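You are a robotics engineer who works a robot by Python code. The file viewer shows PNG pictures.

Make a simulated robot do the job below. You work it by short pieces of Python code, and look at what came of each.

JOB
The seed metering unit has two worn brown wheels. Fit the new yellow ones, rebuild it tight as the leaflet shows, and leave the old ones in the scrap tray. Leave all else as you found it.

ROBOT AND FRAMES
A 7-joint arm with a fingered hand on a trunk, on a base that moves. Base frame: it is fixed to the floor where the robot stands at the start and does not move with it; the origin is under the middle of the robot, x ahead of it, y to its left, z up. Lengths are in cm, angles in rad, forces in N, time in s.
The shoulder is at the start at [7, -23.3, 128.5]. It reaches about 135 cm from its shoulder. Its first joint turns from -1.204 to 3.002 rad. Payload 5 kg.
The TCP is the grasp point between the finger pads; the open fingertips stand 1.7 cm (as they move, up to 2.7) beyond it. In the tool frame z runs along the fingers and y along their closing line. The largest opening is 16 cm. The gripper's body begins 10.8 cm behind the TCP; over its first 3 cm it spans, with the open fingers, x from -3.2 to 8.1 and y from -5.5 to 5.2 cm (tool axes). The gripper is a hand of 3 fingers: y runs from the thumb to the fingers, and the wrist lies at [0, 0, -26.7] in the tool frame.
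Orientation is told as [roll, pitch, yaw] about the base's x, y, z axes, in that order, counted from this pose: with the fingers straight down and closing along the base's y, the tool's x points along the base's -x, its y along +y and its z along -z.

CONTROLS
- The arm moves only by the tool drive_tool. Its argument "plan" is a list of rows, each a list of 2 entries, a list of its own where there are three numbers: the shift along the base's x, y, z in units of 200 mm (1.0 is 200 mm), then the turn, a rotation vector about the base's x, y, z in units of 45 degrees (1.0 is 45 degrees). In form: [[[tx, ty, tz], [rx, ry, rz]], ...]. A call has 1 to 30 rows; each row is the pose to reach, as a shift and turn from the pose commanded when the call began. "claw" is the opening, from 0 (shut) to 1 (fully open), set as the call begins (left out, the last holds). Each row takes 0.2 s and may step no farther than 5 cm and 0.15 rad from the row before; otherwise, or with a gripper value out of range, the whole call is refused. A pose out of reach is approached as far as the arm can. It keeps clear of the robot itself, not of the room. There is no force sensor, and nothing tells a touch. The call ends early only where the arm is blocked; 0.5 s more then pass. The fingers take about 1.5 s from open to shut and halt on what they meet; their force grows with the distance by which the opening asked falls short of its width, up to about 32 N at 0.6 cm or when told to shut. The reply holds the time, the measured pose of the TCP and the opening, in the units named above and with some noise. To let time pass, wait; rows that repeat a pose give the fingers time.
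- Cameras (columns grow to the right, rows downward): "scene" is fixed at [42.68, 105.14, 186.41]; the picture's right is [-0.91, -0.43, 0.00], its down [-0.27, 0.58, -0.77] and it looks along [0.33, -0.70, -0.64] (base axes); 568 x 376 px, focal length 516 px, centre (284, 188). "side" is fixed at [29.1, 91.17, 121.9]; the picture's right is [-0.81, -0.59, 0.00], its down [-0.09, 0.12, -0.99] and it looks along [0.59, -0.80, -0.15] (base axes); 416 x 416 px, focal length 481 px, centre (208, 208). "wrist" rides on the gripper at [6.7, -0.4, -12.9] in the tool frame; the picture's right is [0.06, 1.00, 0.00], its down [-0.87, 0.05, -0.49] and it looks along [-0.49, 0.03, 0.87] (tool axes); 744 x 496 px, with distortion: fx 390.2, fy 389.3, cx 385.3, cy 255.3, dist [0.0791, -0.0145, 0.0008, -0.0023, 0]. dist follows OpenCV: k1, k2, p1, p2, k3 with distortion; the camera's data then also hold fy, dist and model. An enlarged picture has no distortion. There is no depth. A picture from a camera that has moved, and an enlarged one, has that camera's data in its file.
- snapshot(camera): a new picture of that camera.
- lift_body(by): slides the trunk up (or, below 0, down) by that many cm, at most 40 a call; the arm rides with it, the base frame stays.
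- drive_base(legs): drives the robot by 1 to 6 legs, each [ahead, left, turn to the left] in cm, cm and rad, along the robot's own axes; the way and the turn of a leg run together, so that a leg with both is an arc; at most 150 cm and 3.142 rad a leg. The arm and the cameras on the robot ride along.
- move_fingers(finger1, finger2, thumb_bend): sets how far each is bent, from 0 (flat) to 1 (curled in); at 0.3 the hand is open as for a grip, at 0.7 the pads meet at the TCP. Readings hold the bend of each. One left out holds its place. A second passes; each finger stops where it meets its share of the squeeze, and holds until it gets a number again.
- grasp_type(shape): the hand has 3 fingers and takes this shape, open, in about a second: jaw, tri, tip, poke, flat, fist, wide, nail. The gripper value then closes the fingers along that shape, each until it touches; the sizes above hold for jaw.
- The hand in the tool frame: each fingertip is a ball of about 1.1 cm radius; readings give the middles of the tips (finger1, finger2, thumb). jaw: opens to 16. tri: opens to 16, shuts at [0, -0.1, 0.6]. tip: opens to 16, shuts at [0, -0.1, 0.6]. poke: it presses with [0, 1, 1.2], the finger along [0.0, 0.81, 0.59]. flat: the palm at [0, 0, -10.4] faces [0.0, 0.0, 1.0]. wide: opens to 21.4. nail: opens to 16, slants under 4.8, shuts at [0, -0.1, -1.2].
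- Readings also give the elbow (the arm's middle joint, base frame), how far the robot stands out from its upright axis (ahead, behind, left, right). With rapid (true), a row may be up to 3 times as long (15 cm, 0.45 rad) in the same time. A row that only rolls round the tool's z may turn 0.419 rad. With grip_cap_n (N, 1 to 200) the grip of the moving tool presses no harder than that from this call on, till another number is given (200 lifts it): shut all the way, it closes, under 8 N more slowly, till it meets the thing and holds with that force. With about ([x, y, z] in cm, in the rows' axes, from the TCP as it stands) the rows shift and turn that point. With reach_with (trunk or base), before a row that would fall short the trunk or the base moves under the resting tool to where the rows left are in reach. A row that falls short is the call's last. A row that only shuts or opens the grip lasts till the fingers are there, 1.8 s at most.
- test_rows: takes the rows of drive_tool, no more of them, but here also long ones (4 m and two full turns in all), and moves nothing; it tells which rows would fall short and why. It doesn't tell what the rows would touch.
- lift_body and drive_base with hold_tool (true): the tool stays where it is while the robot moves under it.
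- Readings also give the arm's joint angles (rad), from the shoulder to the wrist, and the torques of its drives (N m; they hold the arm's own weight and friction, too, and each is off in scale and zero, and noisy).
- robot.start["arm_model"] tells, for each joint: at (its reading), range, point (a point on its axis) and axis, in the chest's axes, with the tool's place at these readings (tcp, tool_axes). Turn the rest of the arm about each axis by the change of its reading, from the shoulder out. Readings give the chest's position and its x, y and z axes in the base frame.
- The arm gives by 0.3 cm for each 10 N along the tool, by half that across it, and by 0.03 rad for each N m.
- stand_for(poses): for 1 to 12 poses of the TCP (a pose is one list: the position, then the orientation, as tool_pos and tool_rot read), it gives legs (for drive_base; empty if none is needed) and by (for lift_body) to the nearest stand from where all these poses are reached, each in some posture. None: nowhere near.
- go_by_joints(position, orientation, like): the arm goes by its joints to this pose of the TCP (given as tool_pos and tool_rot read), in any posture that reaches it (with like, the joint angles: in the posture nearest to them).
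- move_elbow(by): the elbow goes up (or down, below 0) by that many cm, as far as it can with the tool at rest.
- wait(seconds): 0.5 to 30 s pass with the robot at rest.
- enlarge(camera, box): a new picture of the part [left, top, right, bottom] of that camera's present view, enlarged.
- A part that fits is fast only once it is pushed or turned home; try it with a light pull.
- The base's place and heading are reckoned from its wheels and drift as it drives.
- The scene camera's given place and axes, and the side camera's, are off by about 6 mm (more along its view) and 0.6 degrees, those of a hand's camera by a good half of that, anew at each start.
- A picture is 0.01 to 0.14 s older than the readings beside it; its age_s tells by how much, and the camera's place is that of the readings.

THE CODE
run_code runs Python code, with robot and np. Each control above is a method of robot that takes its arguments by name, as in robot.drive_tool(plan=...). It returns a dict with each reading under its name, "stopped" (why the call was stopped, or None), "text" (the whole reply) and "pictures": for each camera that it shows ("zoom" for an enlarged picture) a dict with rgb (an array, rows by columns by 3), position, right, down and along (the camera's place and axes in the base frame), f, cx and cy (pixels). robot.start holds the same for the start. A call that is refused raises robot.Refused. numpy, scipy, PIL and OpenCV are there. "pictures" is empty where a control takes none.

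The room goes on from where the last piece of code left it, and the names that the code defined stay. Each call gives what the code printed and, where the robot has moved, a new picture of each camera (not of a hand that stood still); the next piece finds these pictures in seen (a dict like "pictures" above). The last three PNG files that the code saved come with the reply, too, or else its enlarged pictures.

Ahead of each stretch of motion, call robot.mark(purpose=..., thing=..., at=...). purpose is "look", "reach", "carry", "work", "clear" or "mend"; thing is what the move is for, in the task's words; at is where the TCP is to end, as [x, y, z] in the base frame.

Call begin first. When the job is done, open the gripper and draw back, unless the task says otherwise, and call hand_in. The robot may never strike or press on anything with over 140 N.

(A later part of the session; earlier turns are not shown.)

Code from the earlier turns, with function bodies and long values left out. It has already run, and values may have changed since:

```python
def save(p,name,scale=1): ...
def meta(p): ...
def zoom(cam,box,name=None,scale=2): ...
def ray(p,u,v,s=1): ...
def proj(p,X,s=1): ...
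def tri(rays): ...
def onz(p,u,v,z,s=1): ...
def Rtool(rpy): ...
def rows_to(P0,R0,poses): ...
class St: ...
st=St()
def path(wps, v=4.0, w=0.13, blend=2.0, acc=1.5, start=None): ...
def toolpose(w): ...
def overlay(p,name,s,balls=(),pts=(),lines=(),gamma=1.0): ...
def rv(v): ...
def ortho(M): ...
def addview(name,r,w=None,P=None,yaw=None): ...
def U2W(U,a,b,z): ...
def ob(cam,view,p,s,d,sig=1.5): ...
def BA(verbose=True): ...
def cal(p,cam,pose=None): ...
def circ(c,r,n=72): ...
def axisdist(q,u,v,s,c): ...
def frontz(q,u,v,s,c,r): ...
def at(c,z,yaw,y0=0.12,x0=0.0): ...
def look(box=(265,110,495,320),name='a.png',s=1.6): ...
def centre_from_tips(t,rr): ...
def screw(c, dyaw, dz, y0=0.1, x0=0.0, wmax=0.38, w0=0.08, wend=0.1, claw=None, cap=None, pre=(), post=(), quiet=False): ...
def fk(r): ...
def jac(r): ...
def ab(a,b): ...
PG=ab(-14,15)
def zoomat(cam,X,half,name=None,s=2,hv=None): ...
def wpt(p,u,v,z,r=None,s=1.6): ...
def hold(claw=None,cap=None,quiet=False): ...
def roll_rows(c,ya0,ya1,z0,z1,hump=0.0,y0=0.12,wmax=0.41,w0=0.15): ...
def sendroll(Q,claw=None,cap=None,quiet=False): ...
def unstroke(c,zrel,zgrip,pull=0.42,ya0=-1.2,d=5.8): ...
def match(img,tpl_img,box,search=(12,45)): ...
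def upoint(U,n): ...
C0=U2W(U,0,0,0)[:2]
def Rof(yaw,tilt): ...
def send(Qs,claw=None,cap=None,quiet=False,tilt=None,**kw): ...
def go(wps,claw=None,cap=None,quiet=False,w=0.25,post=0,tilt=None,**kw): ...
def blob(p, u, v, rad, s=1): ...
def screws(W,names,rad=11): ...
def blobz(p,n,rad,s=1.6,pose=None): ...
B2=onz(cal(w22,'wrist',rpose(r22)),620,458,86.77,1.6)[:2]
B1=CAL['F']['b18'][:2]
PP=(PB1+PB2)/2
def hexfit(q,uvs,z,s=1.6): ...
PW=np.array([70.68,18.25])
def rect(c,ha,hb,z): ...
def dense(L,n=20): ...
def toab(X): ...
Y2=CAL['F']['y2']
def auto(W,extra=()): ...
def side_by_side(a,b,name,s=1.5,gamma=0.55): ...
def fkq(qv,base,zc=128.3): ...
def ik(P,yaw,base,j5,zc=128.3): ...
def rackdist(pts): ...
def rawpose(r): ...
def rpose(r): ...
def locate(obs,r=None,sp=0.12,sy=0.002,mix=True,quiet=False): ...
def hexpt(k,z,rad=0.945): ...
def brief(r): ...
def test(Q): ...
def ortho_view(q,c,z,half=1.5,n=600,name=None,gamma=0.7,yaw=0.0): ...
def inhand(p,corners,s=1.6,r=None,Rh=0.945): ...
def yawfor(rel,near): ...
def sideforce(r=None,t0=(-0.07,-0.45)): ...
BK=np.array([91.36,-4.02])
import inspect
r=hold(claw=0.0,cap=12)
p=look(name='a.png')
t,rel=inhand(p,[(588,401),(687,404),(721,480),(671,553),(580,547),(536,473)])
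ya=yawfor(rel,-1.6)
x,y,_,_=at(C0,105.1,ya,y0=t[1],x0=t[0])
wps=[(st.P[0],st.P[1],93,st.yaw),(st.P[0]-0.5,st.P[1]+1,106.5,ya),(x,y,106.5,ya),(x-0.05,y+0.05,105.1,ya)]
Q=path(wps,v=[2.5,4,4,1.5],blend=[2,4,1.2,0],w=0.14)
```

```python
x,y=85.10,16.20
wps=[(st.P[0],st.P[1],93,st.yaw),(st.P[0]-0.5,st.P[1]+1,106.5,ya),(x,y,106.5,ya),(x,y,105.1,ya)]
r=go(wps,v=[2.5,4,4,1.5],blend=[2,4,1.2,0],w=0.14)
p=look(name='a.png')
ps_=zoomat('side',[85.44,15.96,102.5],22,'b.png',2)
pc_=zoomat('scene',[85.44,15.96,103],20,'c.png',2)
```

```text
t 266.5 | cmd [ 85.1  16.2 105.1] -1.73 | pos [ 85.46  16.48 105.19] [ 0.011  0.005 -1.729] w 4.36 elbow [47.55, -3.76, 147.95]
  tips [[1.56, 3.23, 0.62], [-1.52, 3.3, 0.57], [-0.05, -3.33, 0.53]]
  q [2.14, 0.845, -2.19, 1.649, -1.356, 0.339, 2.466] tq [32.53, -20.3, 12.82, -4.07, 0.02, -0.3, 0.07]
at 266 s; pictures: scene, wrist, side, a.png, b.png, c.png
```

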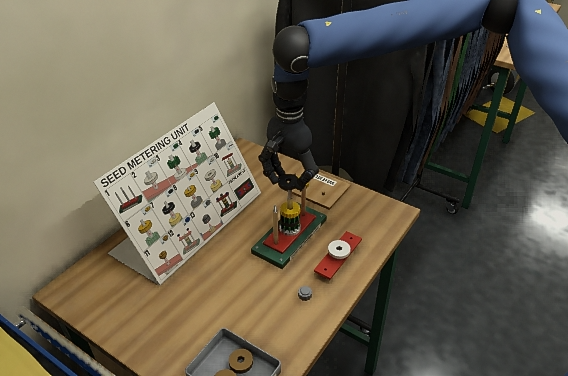

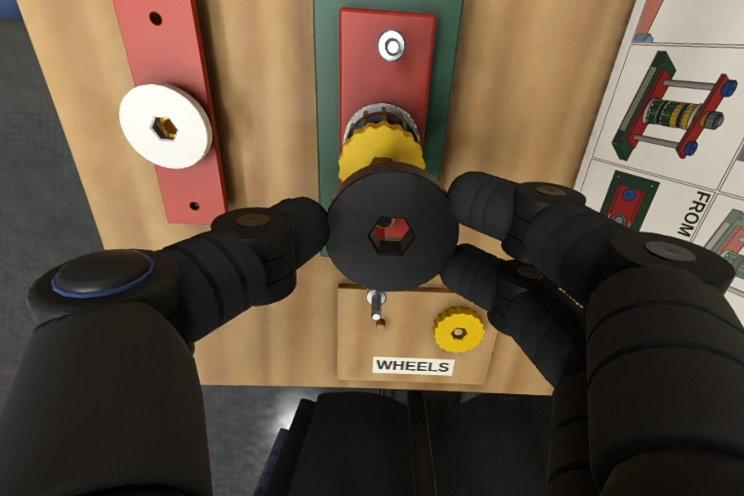

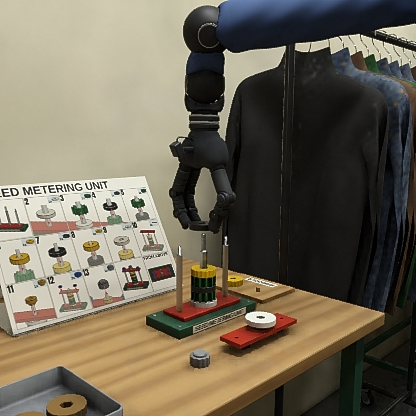

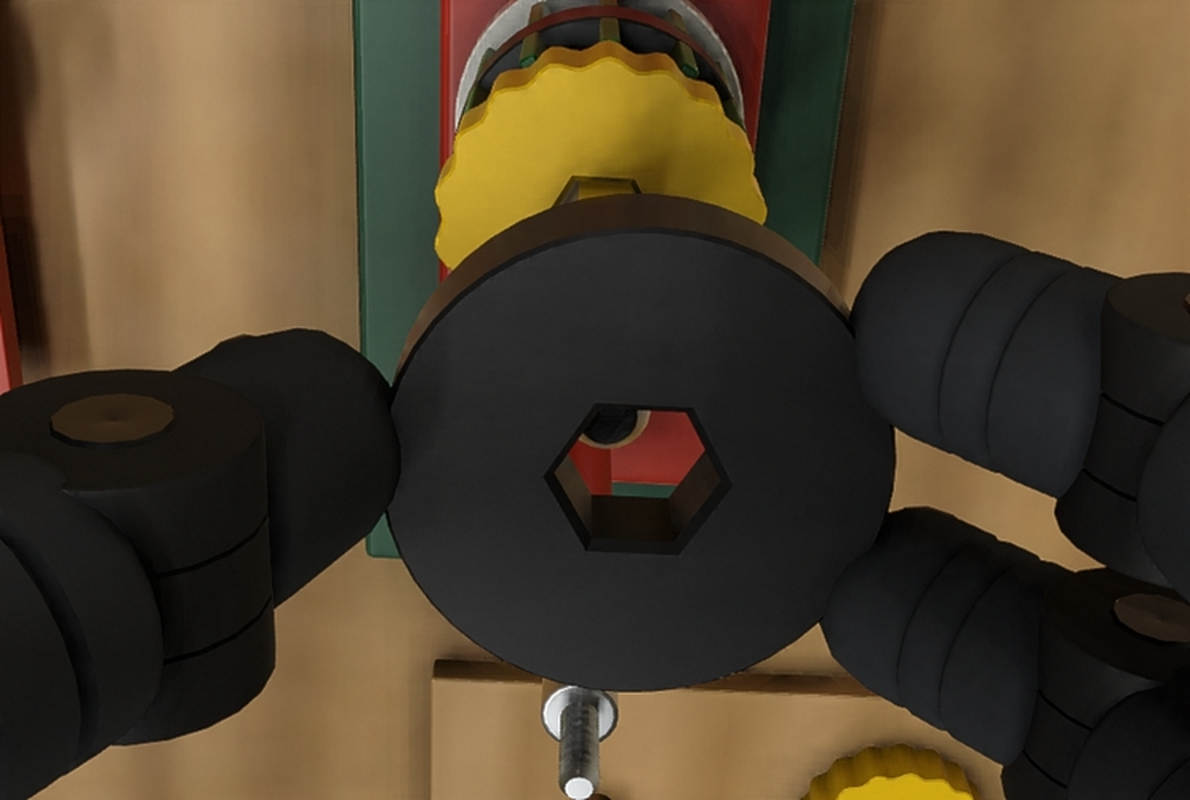

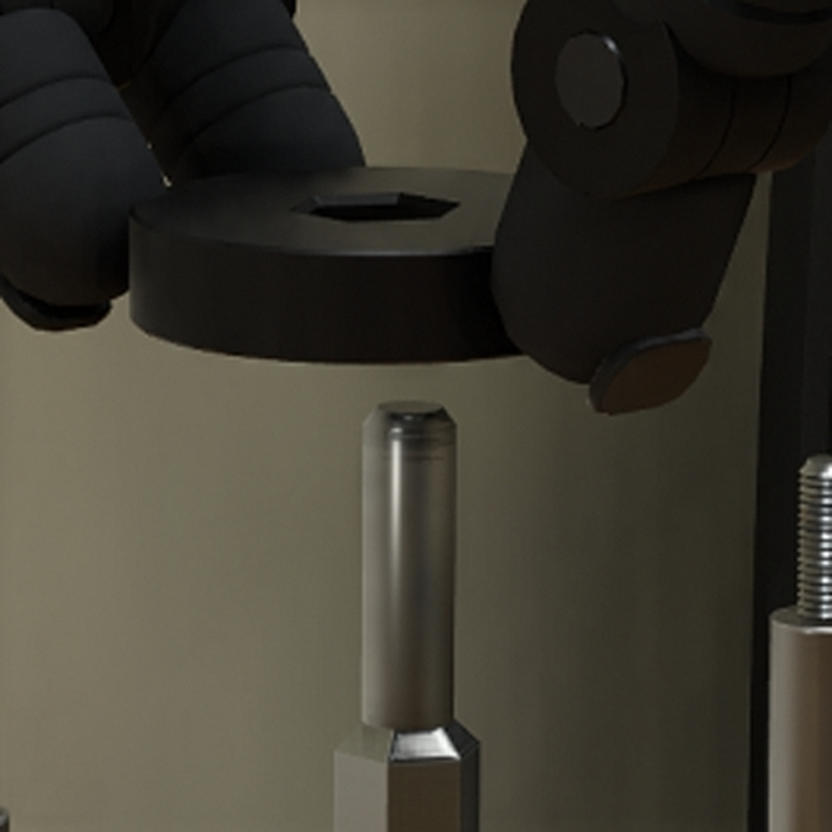

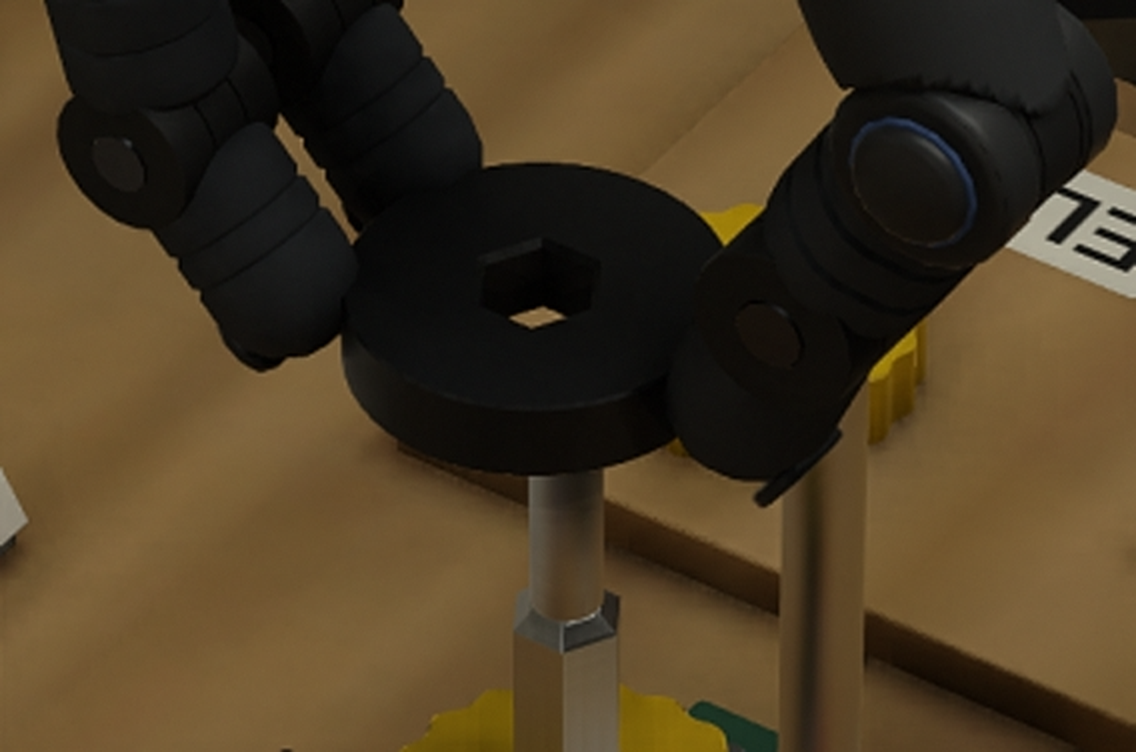

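```python
t,rel=inhand(p,[(595,403),(694,407),(731,484),(682,554),(587,550),(543,475)])
X,e=tri([ray(cal(ps_,'side'),375,207,2),ray(cal(pc_,'scene'),540,284,2)]); print('tri',X,e)
print(axisdist(cal(ps_,'side'),409,410,2,C0),axisdist(cal(ps_,'side'),375,207,2,C0),axisdist(cal(pc_,'scene'),567,500,2,C0),axisdist(cal(pc_,'scene'),540,284,2,C0))
pw=seen['wrist']
P,R=locate([(p,1.6,'stud-',579,788,2),(pw,1,'stud+',394,46.5,1.2),(p,1.6,'shaft',611,412,5)])
print('centre',P+R@t, 'hexdir',(np.arctan2(-R[1,0],-R[0,0])+rel+0.155+np.pi/6)%(np.pi/3)-np.pi/6)
```

```text
top centre in tool [-0.046  0.179  0.221] hex-yaw 0.5330988660905662 err 0.023
tri [ 85.673  16.273 104.861] [0.0, 0.0]
(0.005, 102.66) (0.378, 104.84) (0.001, 101.0) (0.342, 104.71)
located [ 85.555  16.269 105.129] drot [ 0.    -0.     0.001] sd [0.024 0.035 0.06  0.002] res [ 0.8 -0.2 -0.2  0.  -0.3  0.5]
centre [ 85.727  16.196 104.91 ] hexdir 0.007131003530449265
at 266 s; pictures: none, as the robot has not moved
```

```python
x,y=st.P[0]-0.26,st.P[1]-0.27
r=go([(x,y,104.5,ya-0.005),(x,y,101.2,ya-0.005)],v=[0.6,1.2],blend=[0.2,0])
p=look(name='a.png')
ps_=zoomat('side',[85.44,15.96,100.5],22,'b.png',2)
pc_=zoomat('scene',[85.44,15.96,100.5],20,'c.png',2)
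print(sideforce())
```

```text
t 267.9 | cmd [ 84.84  15.93 101.2 ] -1.735 | pos [ 84.91  16.16 101.6 ] [ 0.009  0.006 -1.736] w 4.36 elbow [47.86, -4.53, 146.76]
  tips [[1.56, 3.23, 0.62], [-1.52, 3.3, 0.57], [-0.05, -3.33, 0.53]]
  q [2.1, 0.86, -2.203, 1.667, -1.314, 0.302, 2.487] tq [33.22, -18.85, 12.22, -2.6, -0.03, -0.48, 0.13]
[ 0.161 -0.003]
at 268 s; pictures: scene, wrist, side, a.png, b.png, c.png
```

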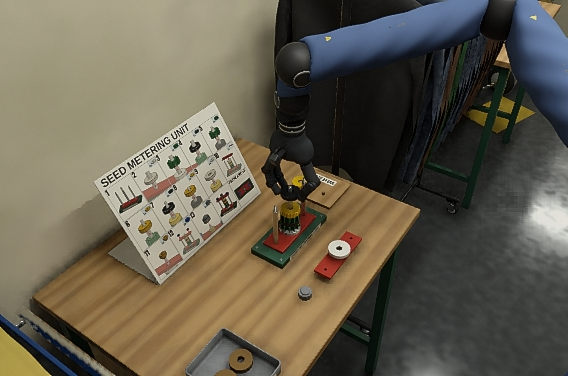

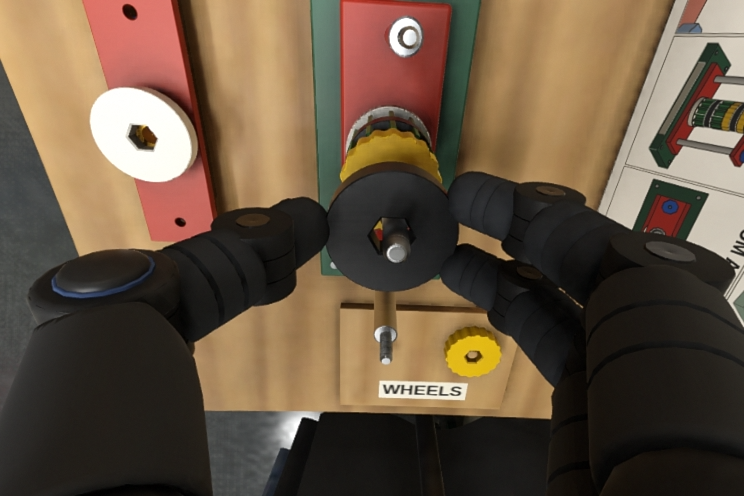

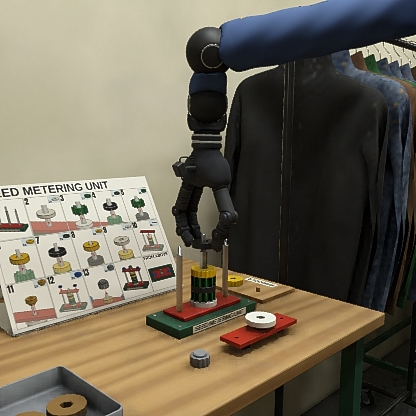

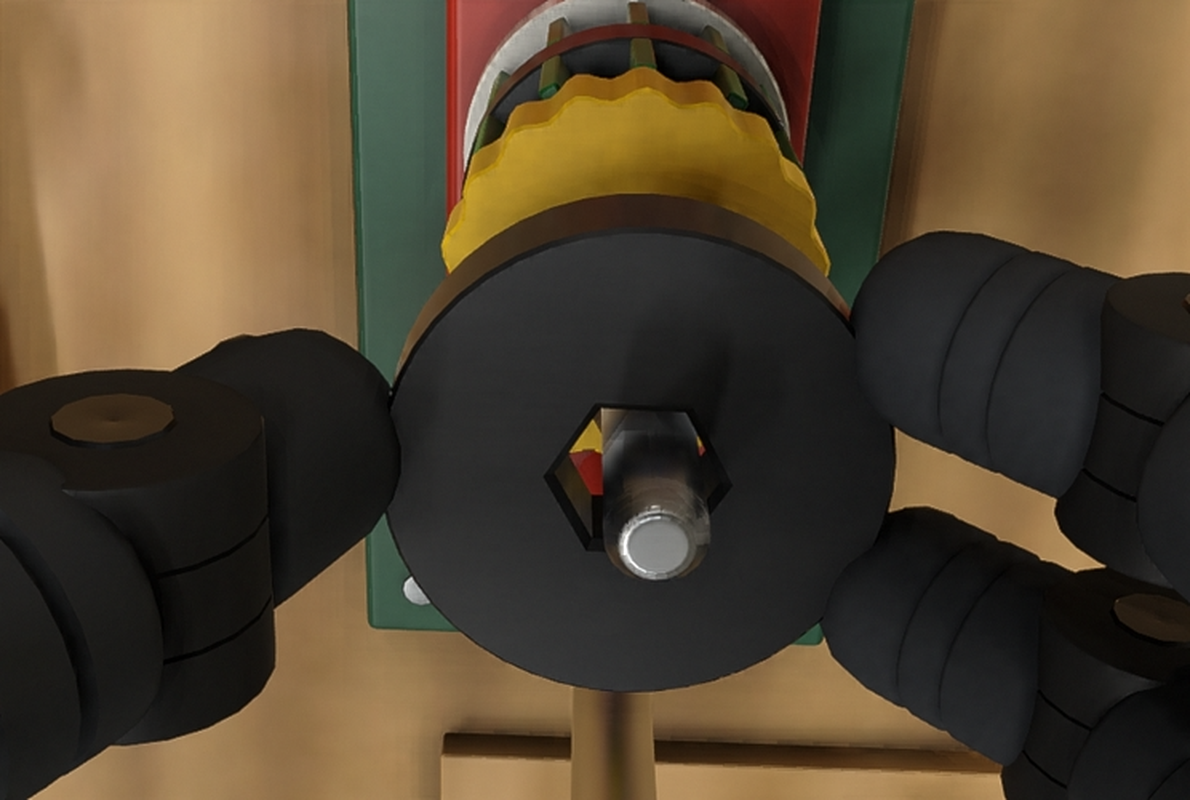

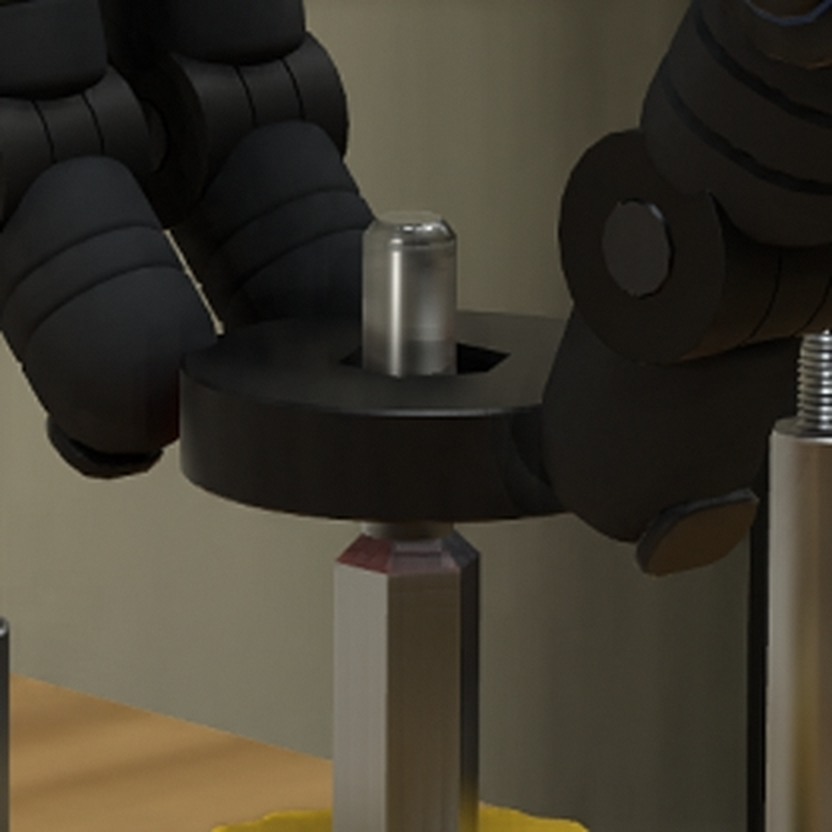

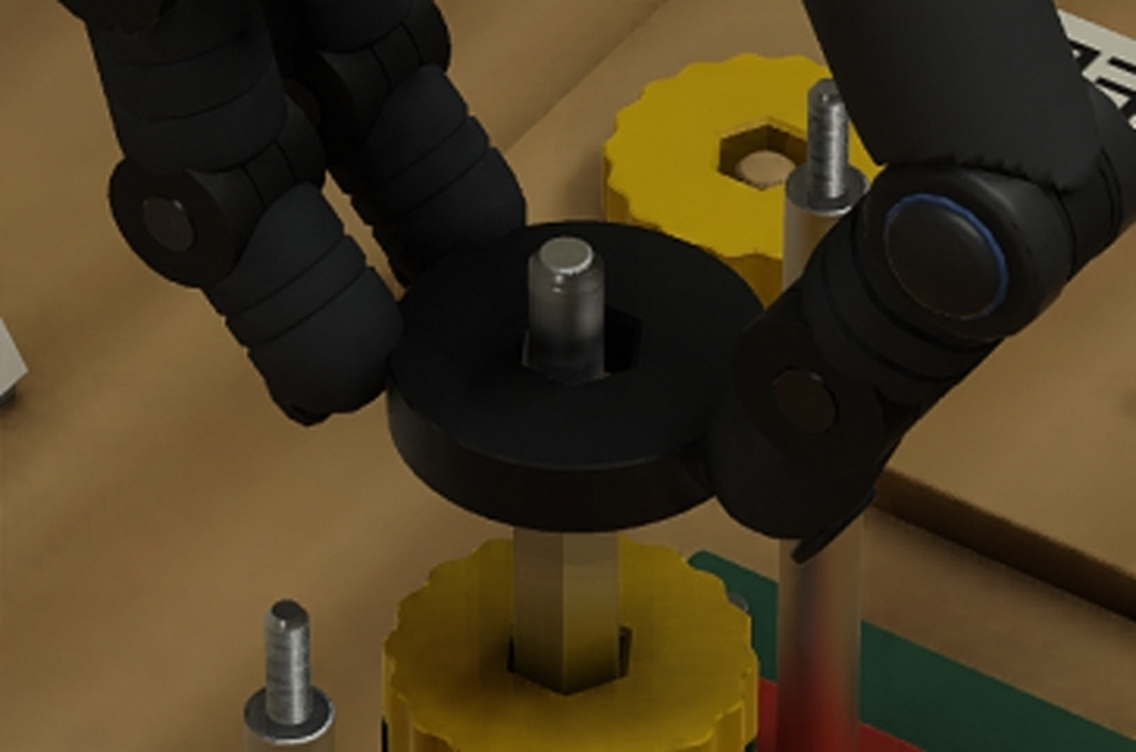

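```python
X,e=tri([ray(cal(ps_,'side'),425,358,2),ray(cal(pc_,'scene'),582,343,2)]); print('tri',X,e)
pw=seen['wrist']
P,R=locate([(pw,1,'stud-',386.5,360.5,1),(pw,1,'stud+',410,38,1.2),(p,1.6,'shaft',657.5,546,1.5)])
print('centre',P+R@t, 'hexdir',(np.arctan2(-R[1,0],-R[0,0])+rel+0.155+np.pi/6)%(np.pi/3)-np.pi/6)
```

```text
tri [ 85.211  15.976 101.211] [0.0, 0.0]
located [ 85.126  16.011 101.484] drot [-0.  0. -0.] sd [0.012 0.026 0.049 0.002] res [-0.6  0.5 -0.1 -0.1  0.4 -0.1]
centre [ 85.297  15.937 101.264] hexdir -0.0009916801407732212
at 268 s; pictures: none, as the robot has not moved
```

```python
x,y=st.P[0]+0.17,st.P[1]+0.0
r=go([(x,y,100.75,st.yaw),(x,y,99.3,st.yaw)],v=[0.4,0.5],blend=[0.15,0])
p=look(name='a.png')
ps_=zoomat('side',[85.44,15.96,99],22,'b.png',2)
print(sideforce())
```

```text
t 269.3 | cmd [85.01 15.93 99.3 ] -1.735 | pos [85.17 16.2  99.57] [ 0.009  0.009 -1.733] w 4.36 elbow [48.34, -4.45, 145.45]
  tips [[1.56, 3.23, 0.62], [-1.52, 3.3, 0.57], [-0.05, -3.33, 0.53]]
  q [2.089, 0.857, -2.225, 1.663, -1.279, 0.298, 2.489] tq [32.04, -14.87, 9.67, -3.97, -0.94, -2.19, 0.25]
[ 2.673 -6.451]
at 269 s; pictures: scene, wrist, side, a.png, b.png
```

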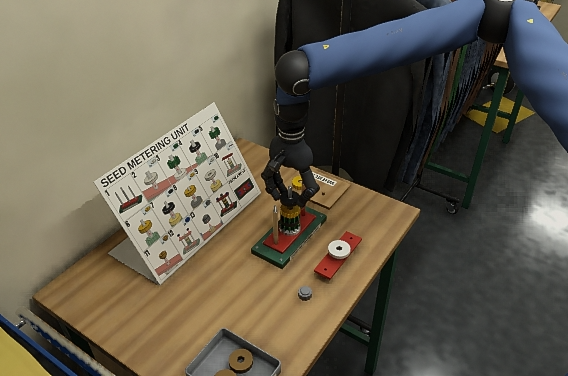

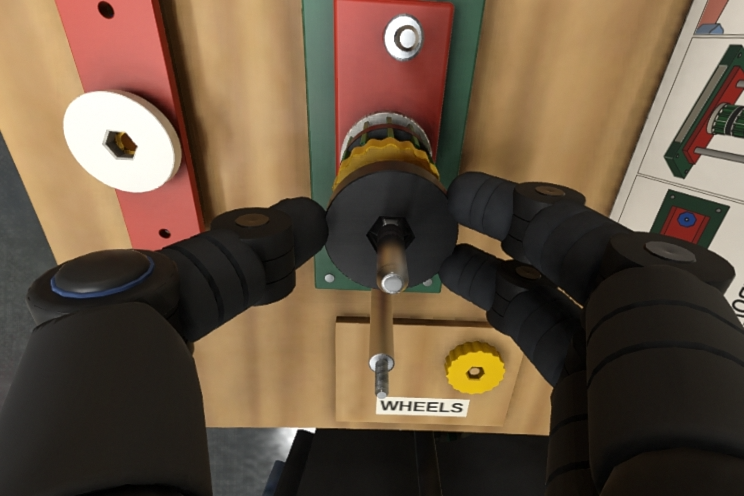

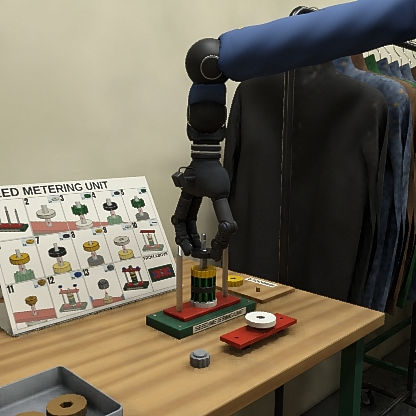

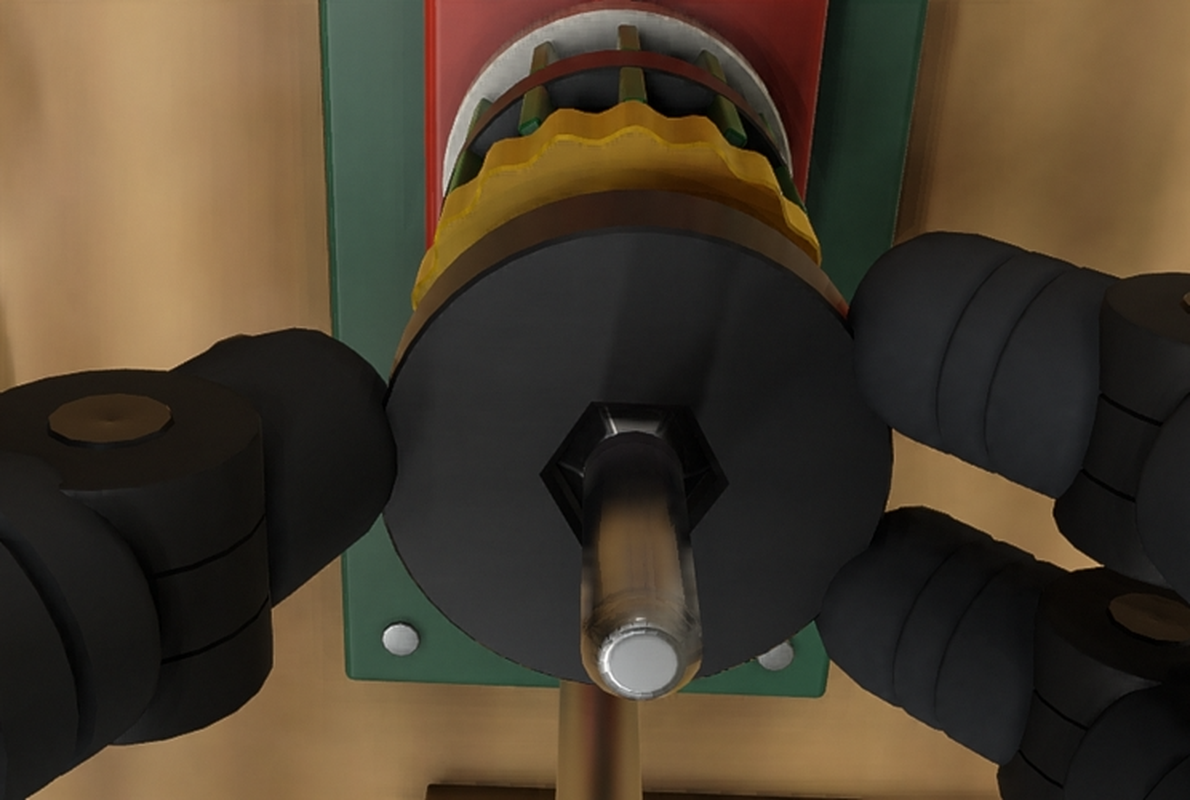

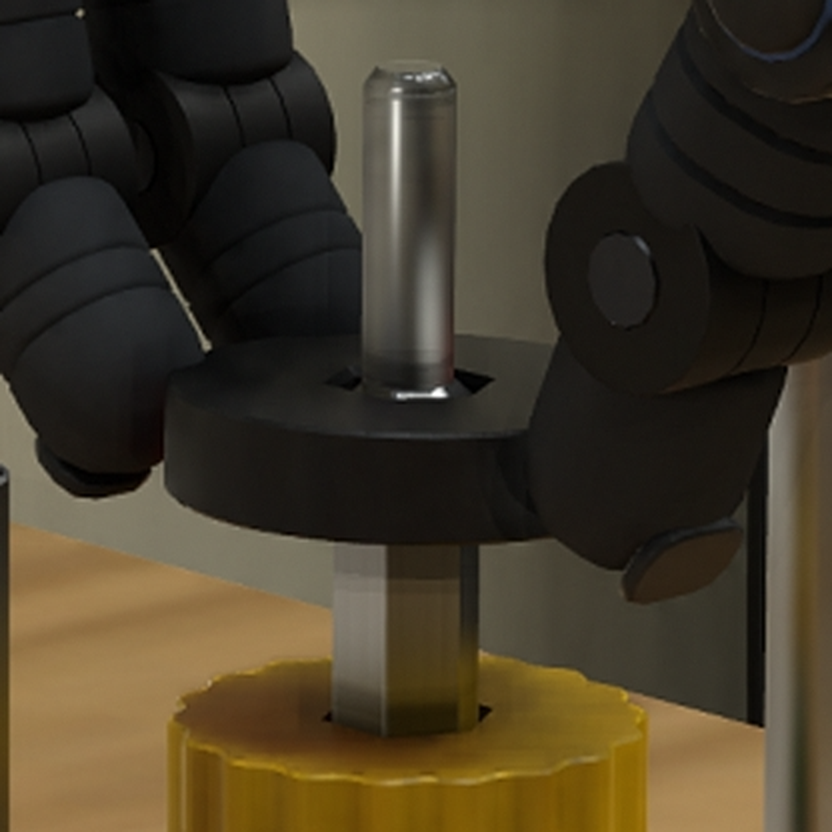

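```python
x,y=st.P[0]-0.05,st.P[1]+0.12
r=go([(x,y,98.7,st.yaw),(x,y,96.72,st.yaw)],v=[0.6,0.9],blend=[0.2,0],post=1)
print(sideforce())
p=look(name='a.png')
ps_=zoomat('side',[85.44,15.96,97],22,'b.png',2)
pc_=zoomat('scene',[91.3,-4.0,87.5],16,'c.png',2)
```

```text
t 270.5 | cmd [84.96 16.05 96.72] -1.735 | pos [85.14 16.25 97.07] [ 0.013  0.004 -1.734] w 4.37 elbow [49.19, -4.17, 144.61]
  tips [[1.56, 3.23, 0.62], [-1.52, 3.3, 0.57], [-0.05, -3.33, 0.53]]
  q [2.053, 0.86, -2.222, 1.665, -1.257, 0.269, 2.496] tq [30.08, -14.87, 8.97, -2.63, -0.53, -1.02, 0.17]
[ 0.532 -2.449]
at 270 s; pictures: scene, wrist, side, a.png, b.png, c.png
```

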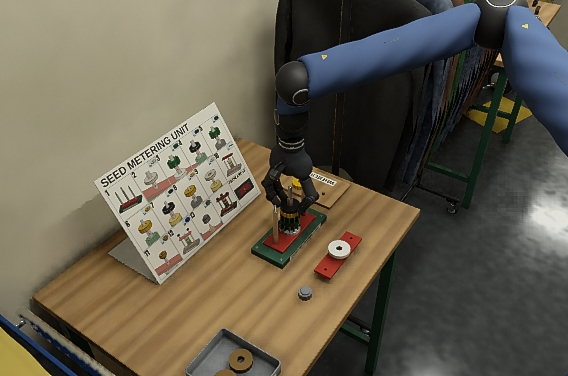

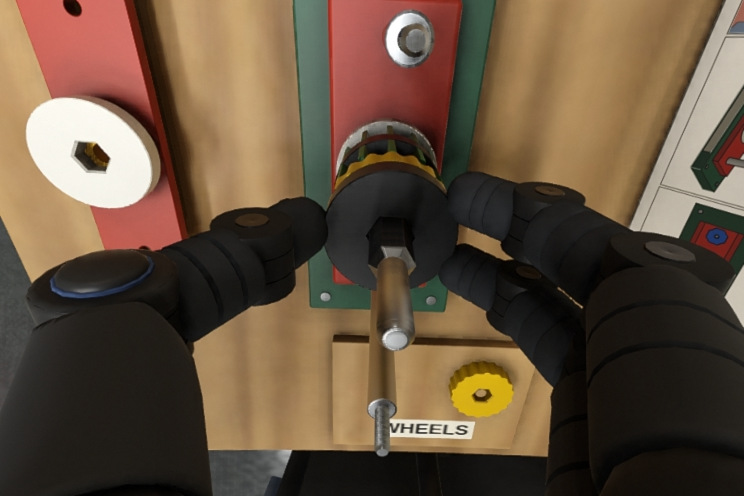

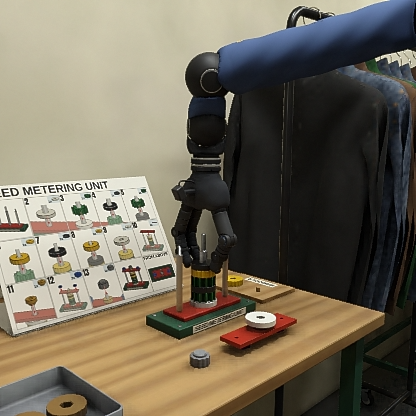

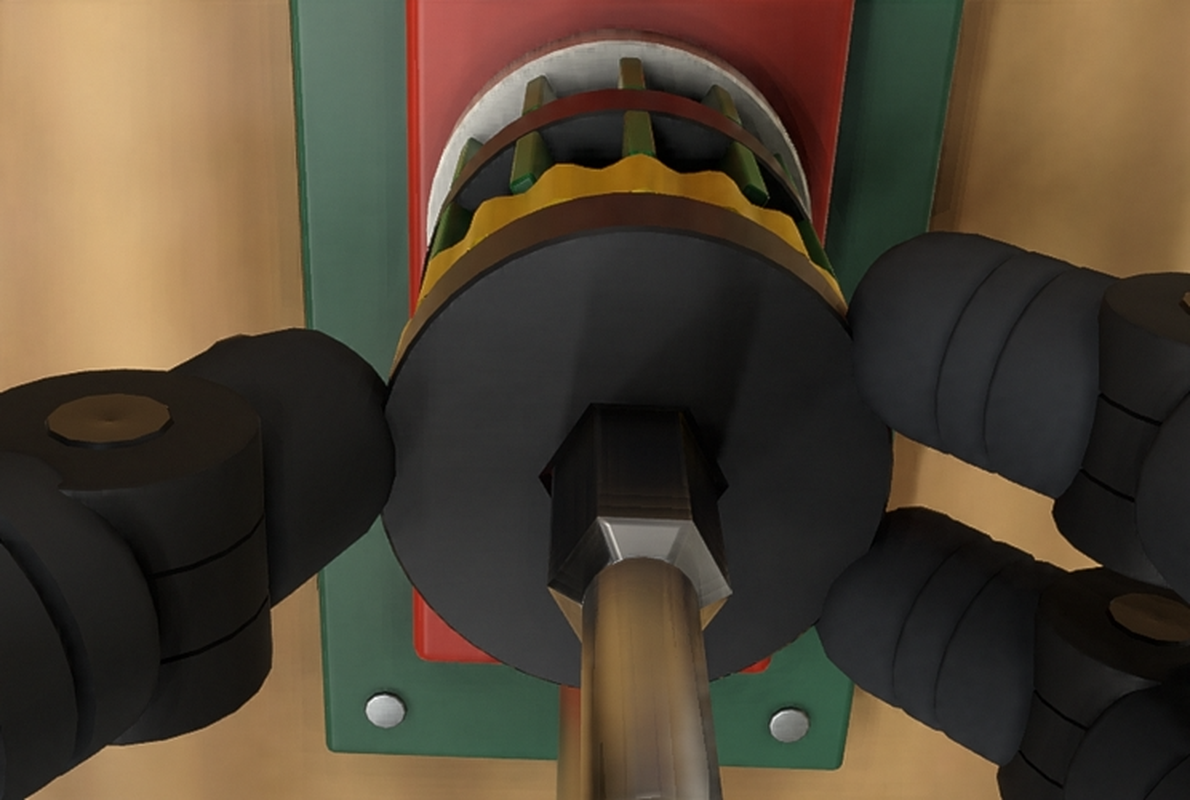

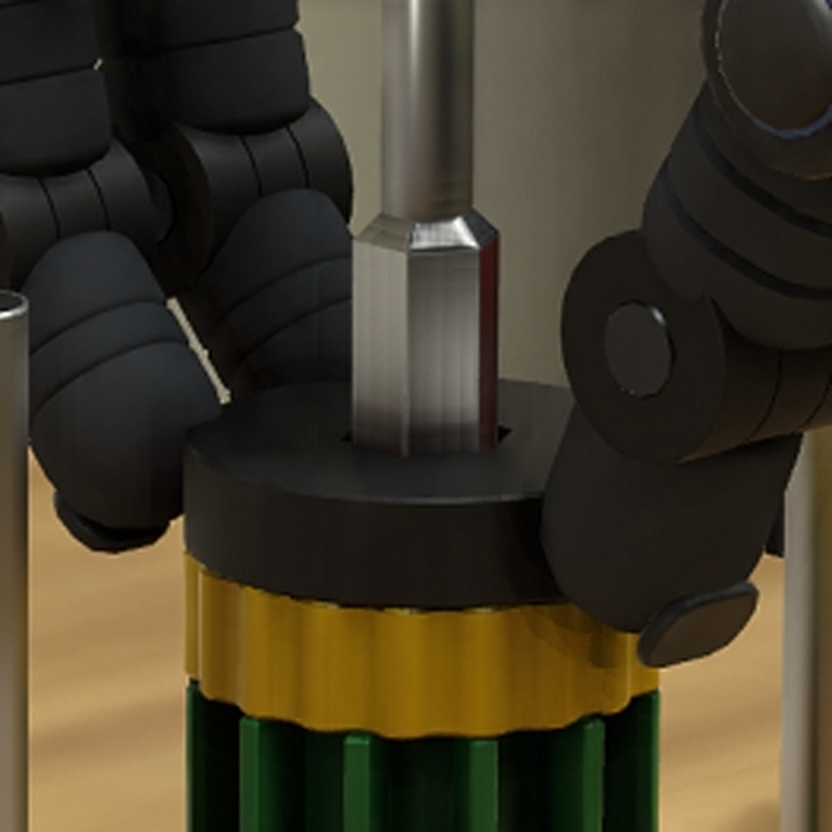

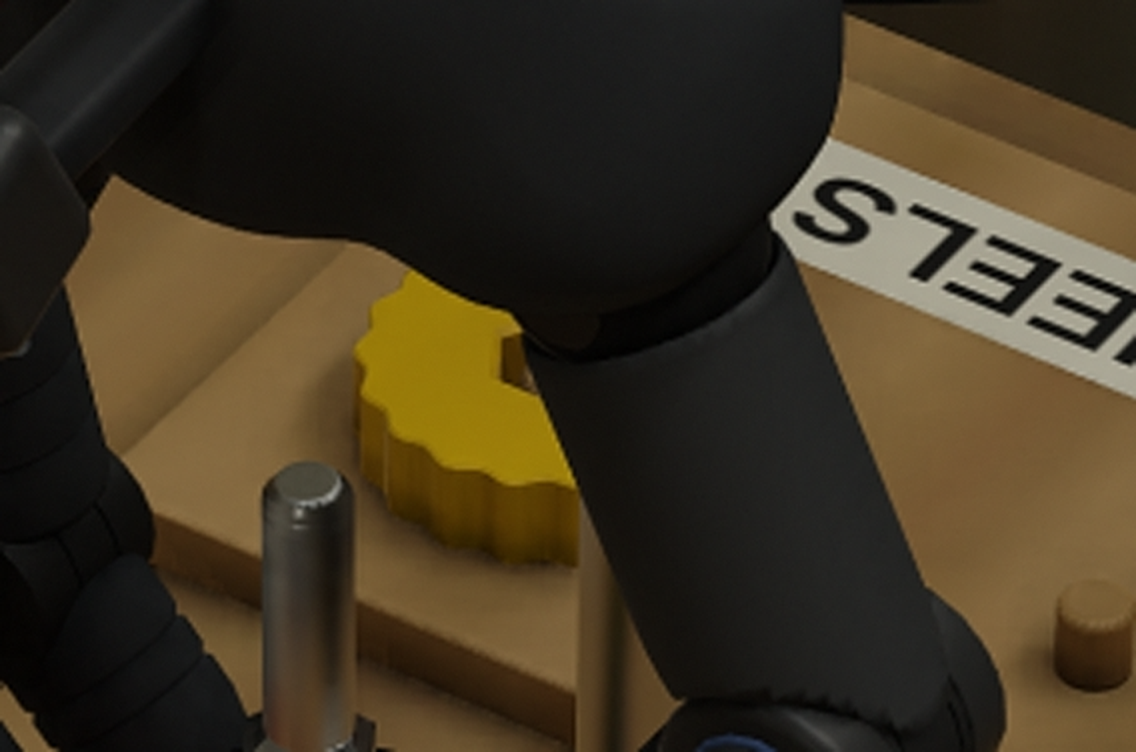

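```python
print(frontz(cal(ps_,'side'),425,501,2,C0,2.57),frontz(cal(ps_,'side'),425,607,2,C0,2.6))
py=zoom('wrist',[400,320,580,460],'a.png',1.6)
pw=seen['wrist']
P,R=locate([(pw,1,'stud-',382.5,451.5,1),(pw,1,'stud+',417,39,1.2),(pw,1,'shaft',398,340.5,1)])
PL,RL=P,R
```

```text
96.81 95.69
located [85.295 15.979 97.015] drot [-0.     0.    -0.001] sd [0.018 0.021 0.031 0.002] res [ 0.3  0.7  0.6  0.3 -0.4 -0.5]
at 270 s; pictures: a.png
```

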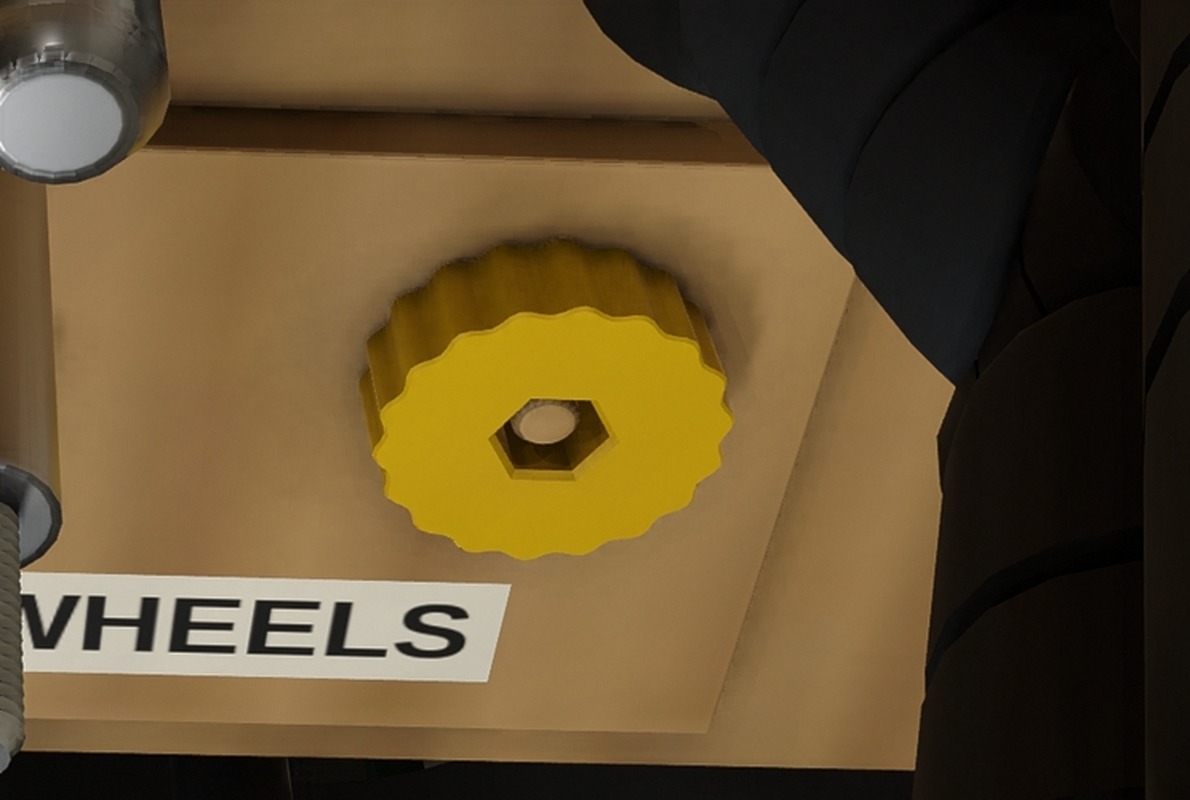

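```python
q=cal(py,'wrist',(PL,RL))
h,e=hexfit(q,[(529,398),(595,400),(618,439),(577,481),(510,478),(487,437)],87.55); print(h,e,toab(h[:2]))
for uv in [(770,165),(140,147),(848,300),(708,733)]:
    X=onz(q,*uv,86.17,1.6); print(np.round(X,2),np.round(toab(X[:2]),2))
# nails at open 0.375 and shut on wheel, for several yaws
for yaw in [-0.7,-0.9,-1.1,-1.3,-1.5,-1.73,-1.95,-2.15]:
    Rr=Rtool([0,0,yaw]); c=np.r_[Y2[:2],0]
    print(yaw,[np.round(toab((c+Rr@np.array([sx,sy,0]))[:2]),2) for sx,sy in [(1.5,4.6),(-1.5,4.6),(0,-4.7)]], 'ins',round(yawfor((h[2]-yaw)%(np.pi/3),-1.7),2))
for e in st.log:
    if 243<e['r']['time']<249: print(e['P'],e['yaw'],rpose(e['r'])[0],e['r']['fingertips'],e['r']['joint torques'][4:])
```

```text
[91.397 -4.08  -0.145  0.949] 0.032313598584774006 [  8.979 -18.879]
[94.67 -0.53 86.17] [ 11.67 -14.86]
[85.92  0.8  86.17] [  2.81 -14.9 ]
[95.99 -3.29 86.17] [ 13.39 -17.39]
[ 94.48 -13.08  86.17] [ 13.42 -27.3 ]
-0.7 [array([ 10. , -14.1]), array([ 12.56, -15.65]), array([  6.46, -22.83])] ins -1.76
-0.9 [array([ 10.91, -14.41]), array([ 13.12, -16.44]), array([  5.71, -22.26])] ins -1.96
-1.1 [array([ 11.74, -14.9 ]), array([ 13.5 , -17.33]), array([  5.09, -21.56])] ins -2.16
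-1.3 [array([ 12.46, -15.54]), array([ 13.7 , -18.27]), array([  4.61, -20.75])] ins -1.31
-1.5 [array([ 13.04, -16.32]), array([ 13.71, -19.24]), array([  4.31, -19.86])] ins -1.51
-1.73 [array([ 13.5 , -17.33]), array([ 13.49, -20.33]), array([  4.2 , -18.79])] ins -1.74
-1.95 [array([ 13.71, -18.37]), array([ 13.05, -21.29]), array([  4.31, -17.76])] ins -1.96
-2.15 [array([ 13.7 , -19.33]), array([ 12.47, -22.07]), array([  4.61, -16.87])] ins -2.16
[82.04 -5.86 91.  ] -1.73 [81.673 -5.727 90.96 ] [[1.51, 3.89, 0.55], [-1.47, 3.86, 0.75], [-0.01, -4.15, 0.58]] [0.04, -0.42, 0.09]
[81.994 -5.841 87.9  ] -1.95 [82.253 -5.68  87.82 ] [[1.51, 4.06, 0.55], [-1.54, 4.09, 0.62], [-0.08, -4.23, 0.49]] [-0.05, -0.44, 0.06]
[81.723 -5.844 87.9  ] -1.95 [82.073 -5.659 87.76 ] [[1.51, 4.06, 0.55], [-1.54, 4.09, 0.62], [-0.08, -4.23, 0.49]] [-0.23, -0.47, 0.18]
[81.723 -5.844 87.9  ] -1.95 [81.953 -5.759 87.81 ] [[1.46, 3.29, 0.53], [-1.47, 3.32, 0.57], [-0.11, -3.36, 0.5]] [0.06, -0.9, 0.2]
[81.723 -5.844 90.2  ] -1.95 [81.903 -5.778 90.17 ] [[1.56, 3.21, 0.64], [-1.47, 3.32, 0.57], [-0.02, -3.3, 0.38]] [-0.11, -0.39, 0.06]
at 270 s; pictures: none, as the robot has not moved
```

```python
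robot.mark(purpose='clear',thing='black spacer',at=[85.3,16,104.5])
hold(claw=0.37,quiet=True)
Y2=np.array([91.37,-4.05,87.55])
robot.mark(purpose='reach',thing='second yellow wheel',at=[91.25,-4.03,87.9])
x,y,_,_=at(Y2,0,st.yaw); x-=0.08
r=go([(st.P[0],st.P[1],105.5,st.yaw),(x,y+1,105.5,st.yaw),(x,y,90.6,st.yaw)],v=[3,4.2,3.5],blend=[2.0,7,0])
p=look(name='a.png')
ps_=zoomat('side',[91.3,-4,88.5],26,'b.png',2)
pc_=zoomat('scene',[91.3,-4.0,88.5],22,'c.png',2)
```

```text
t 274.7 | cmd [91.172 -4.03  90.6  ] -1.735 | pos [91.12 -4.25 90.56] [ 0.012  0.003 -1.736] w 5.89 elbow [49.17, -5.74, 138.78]
  tips [[1.56, 3.98, 0.62], [-1.5, 3.99, 0.56], [0.04, -4.16, 0.54]]
  q [1.911, 0.899, -2.26, 1.232, -1.223, 0.323, 2.066] tq [35.96, -16.59, 10.41, -2.31, 0.1, -0.45, 0.21]
at 275 s; pictures: scene, wrist, side, a.png, b.png, c.png
```

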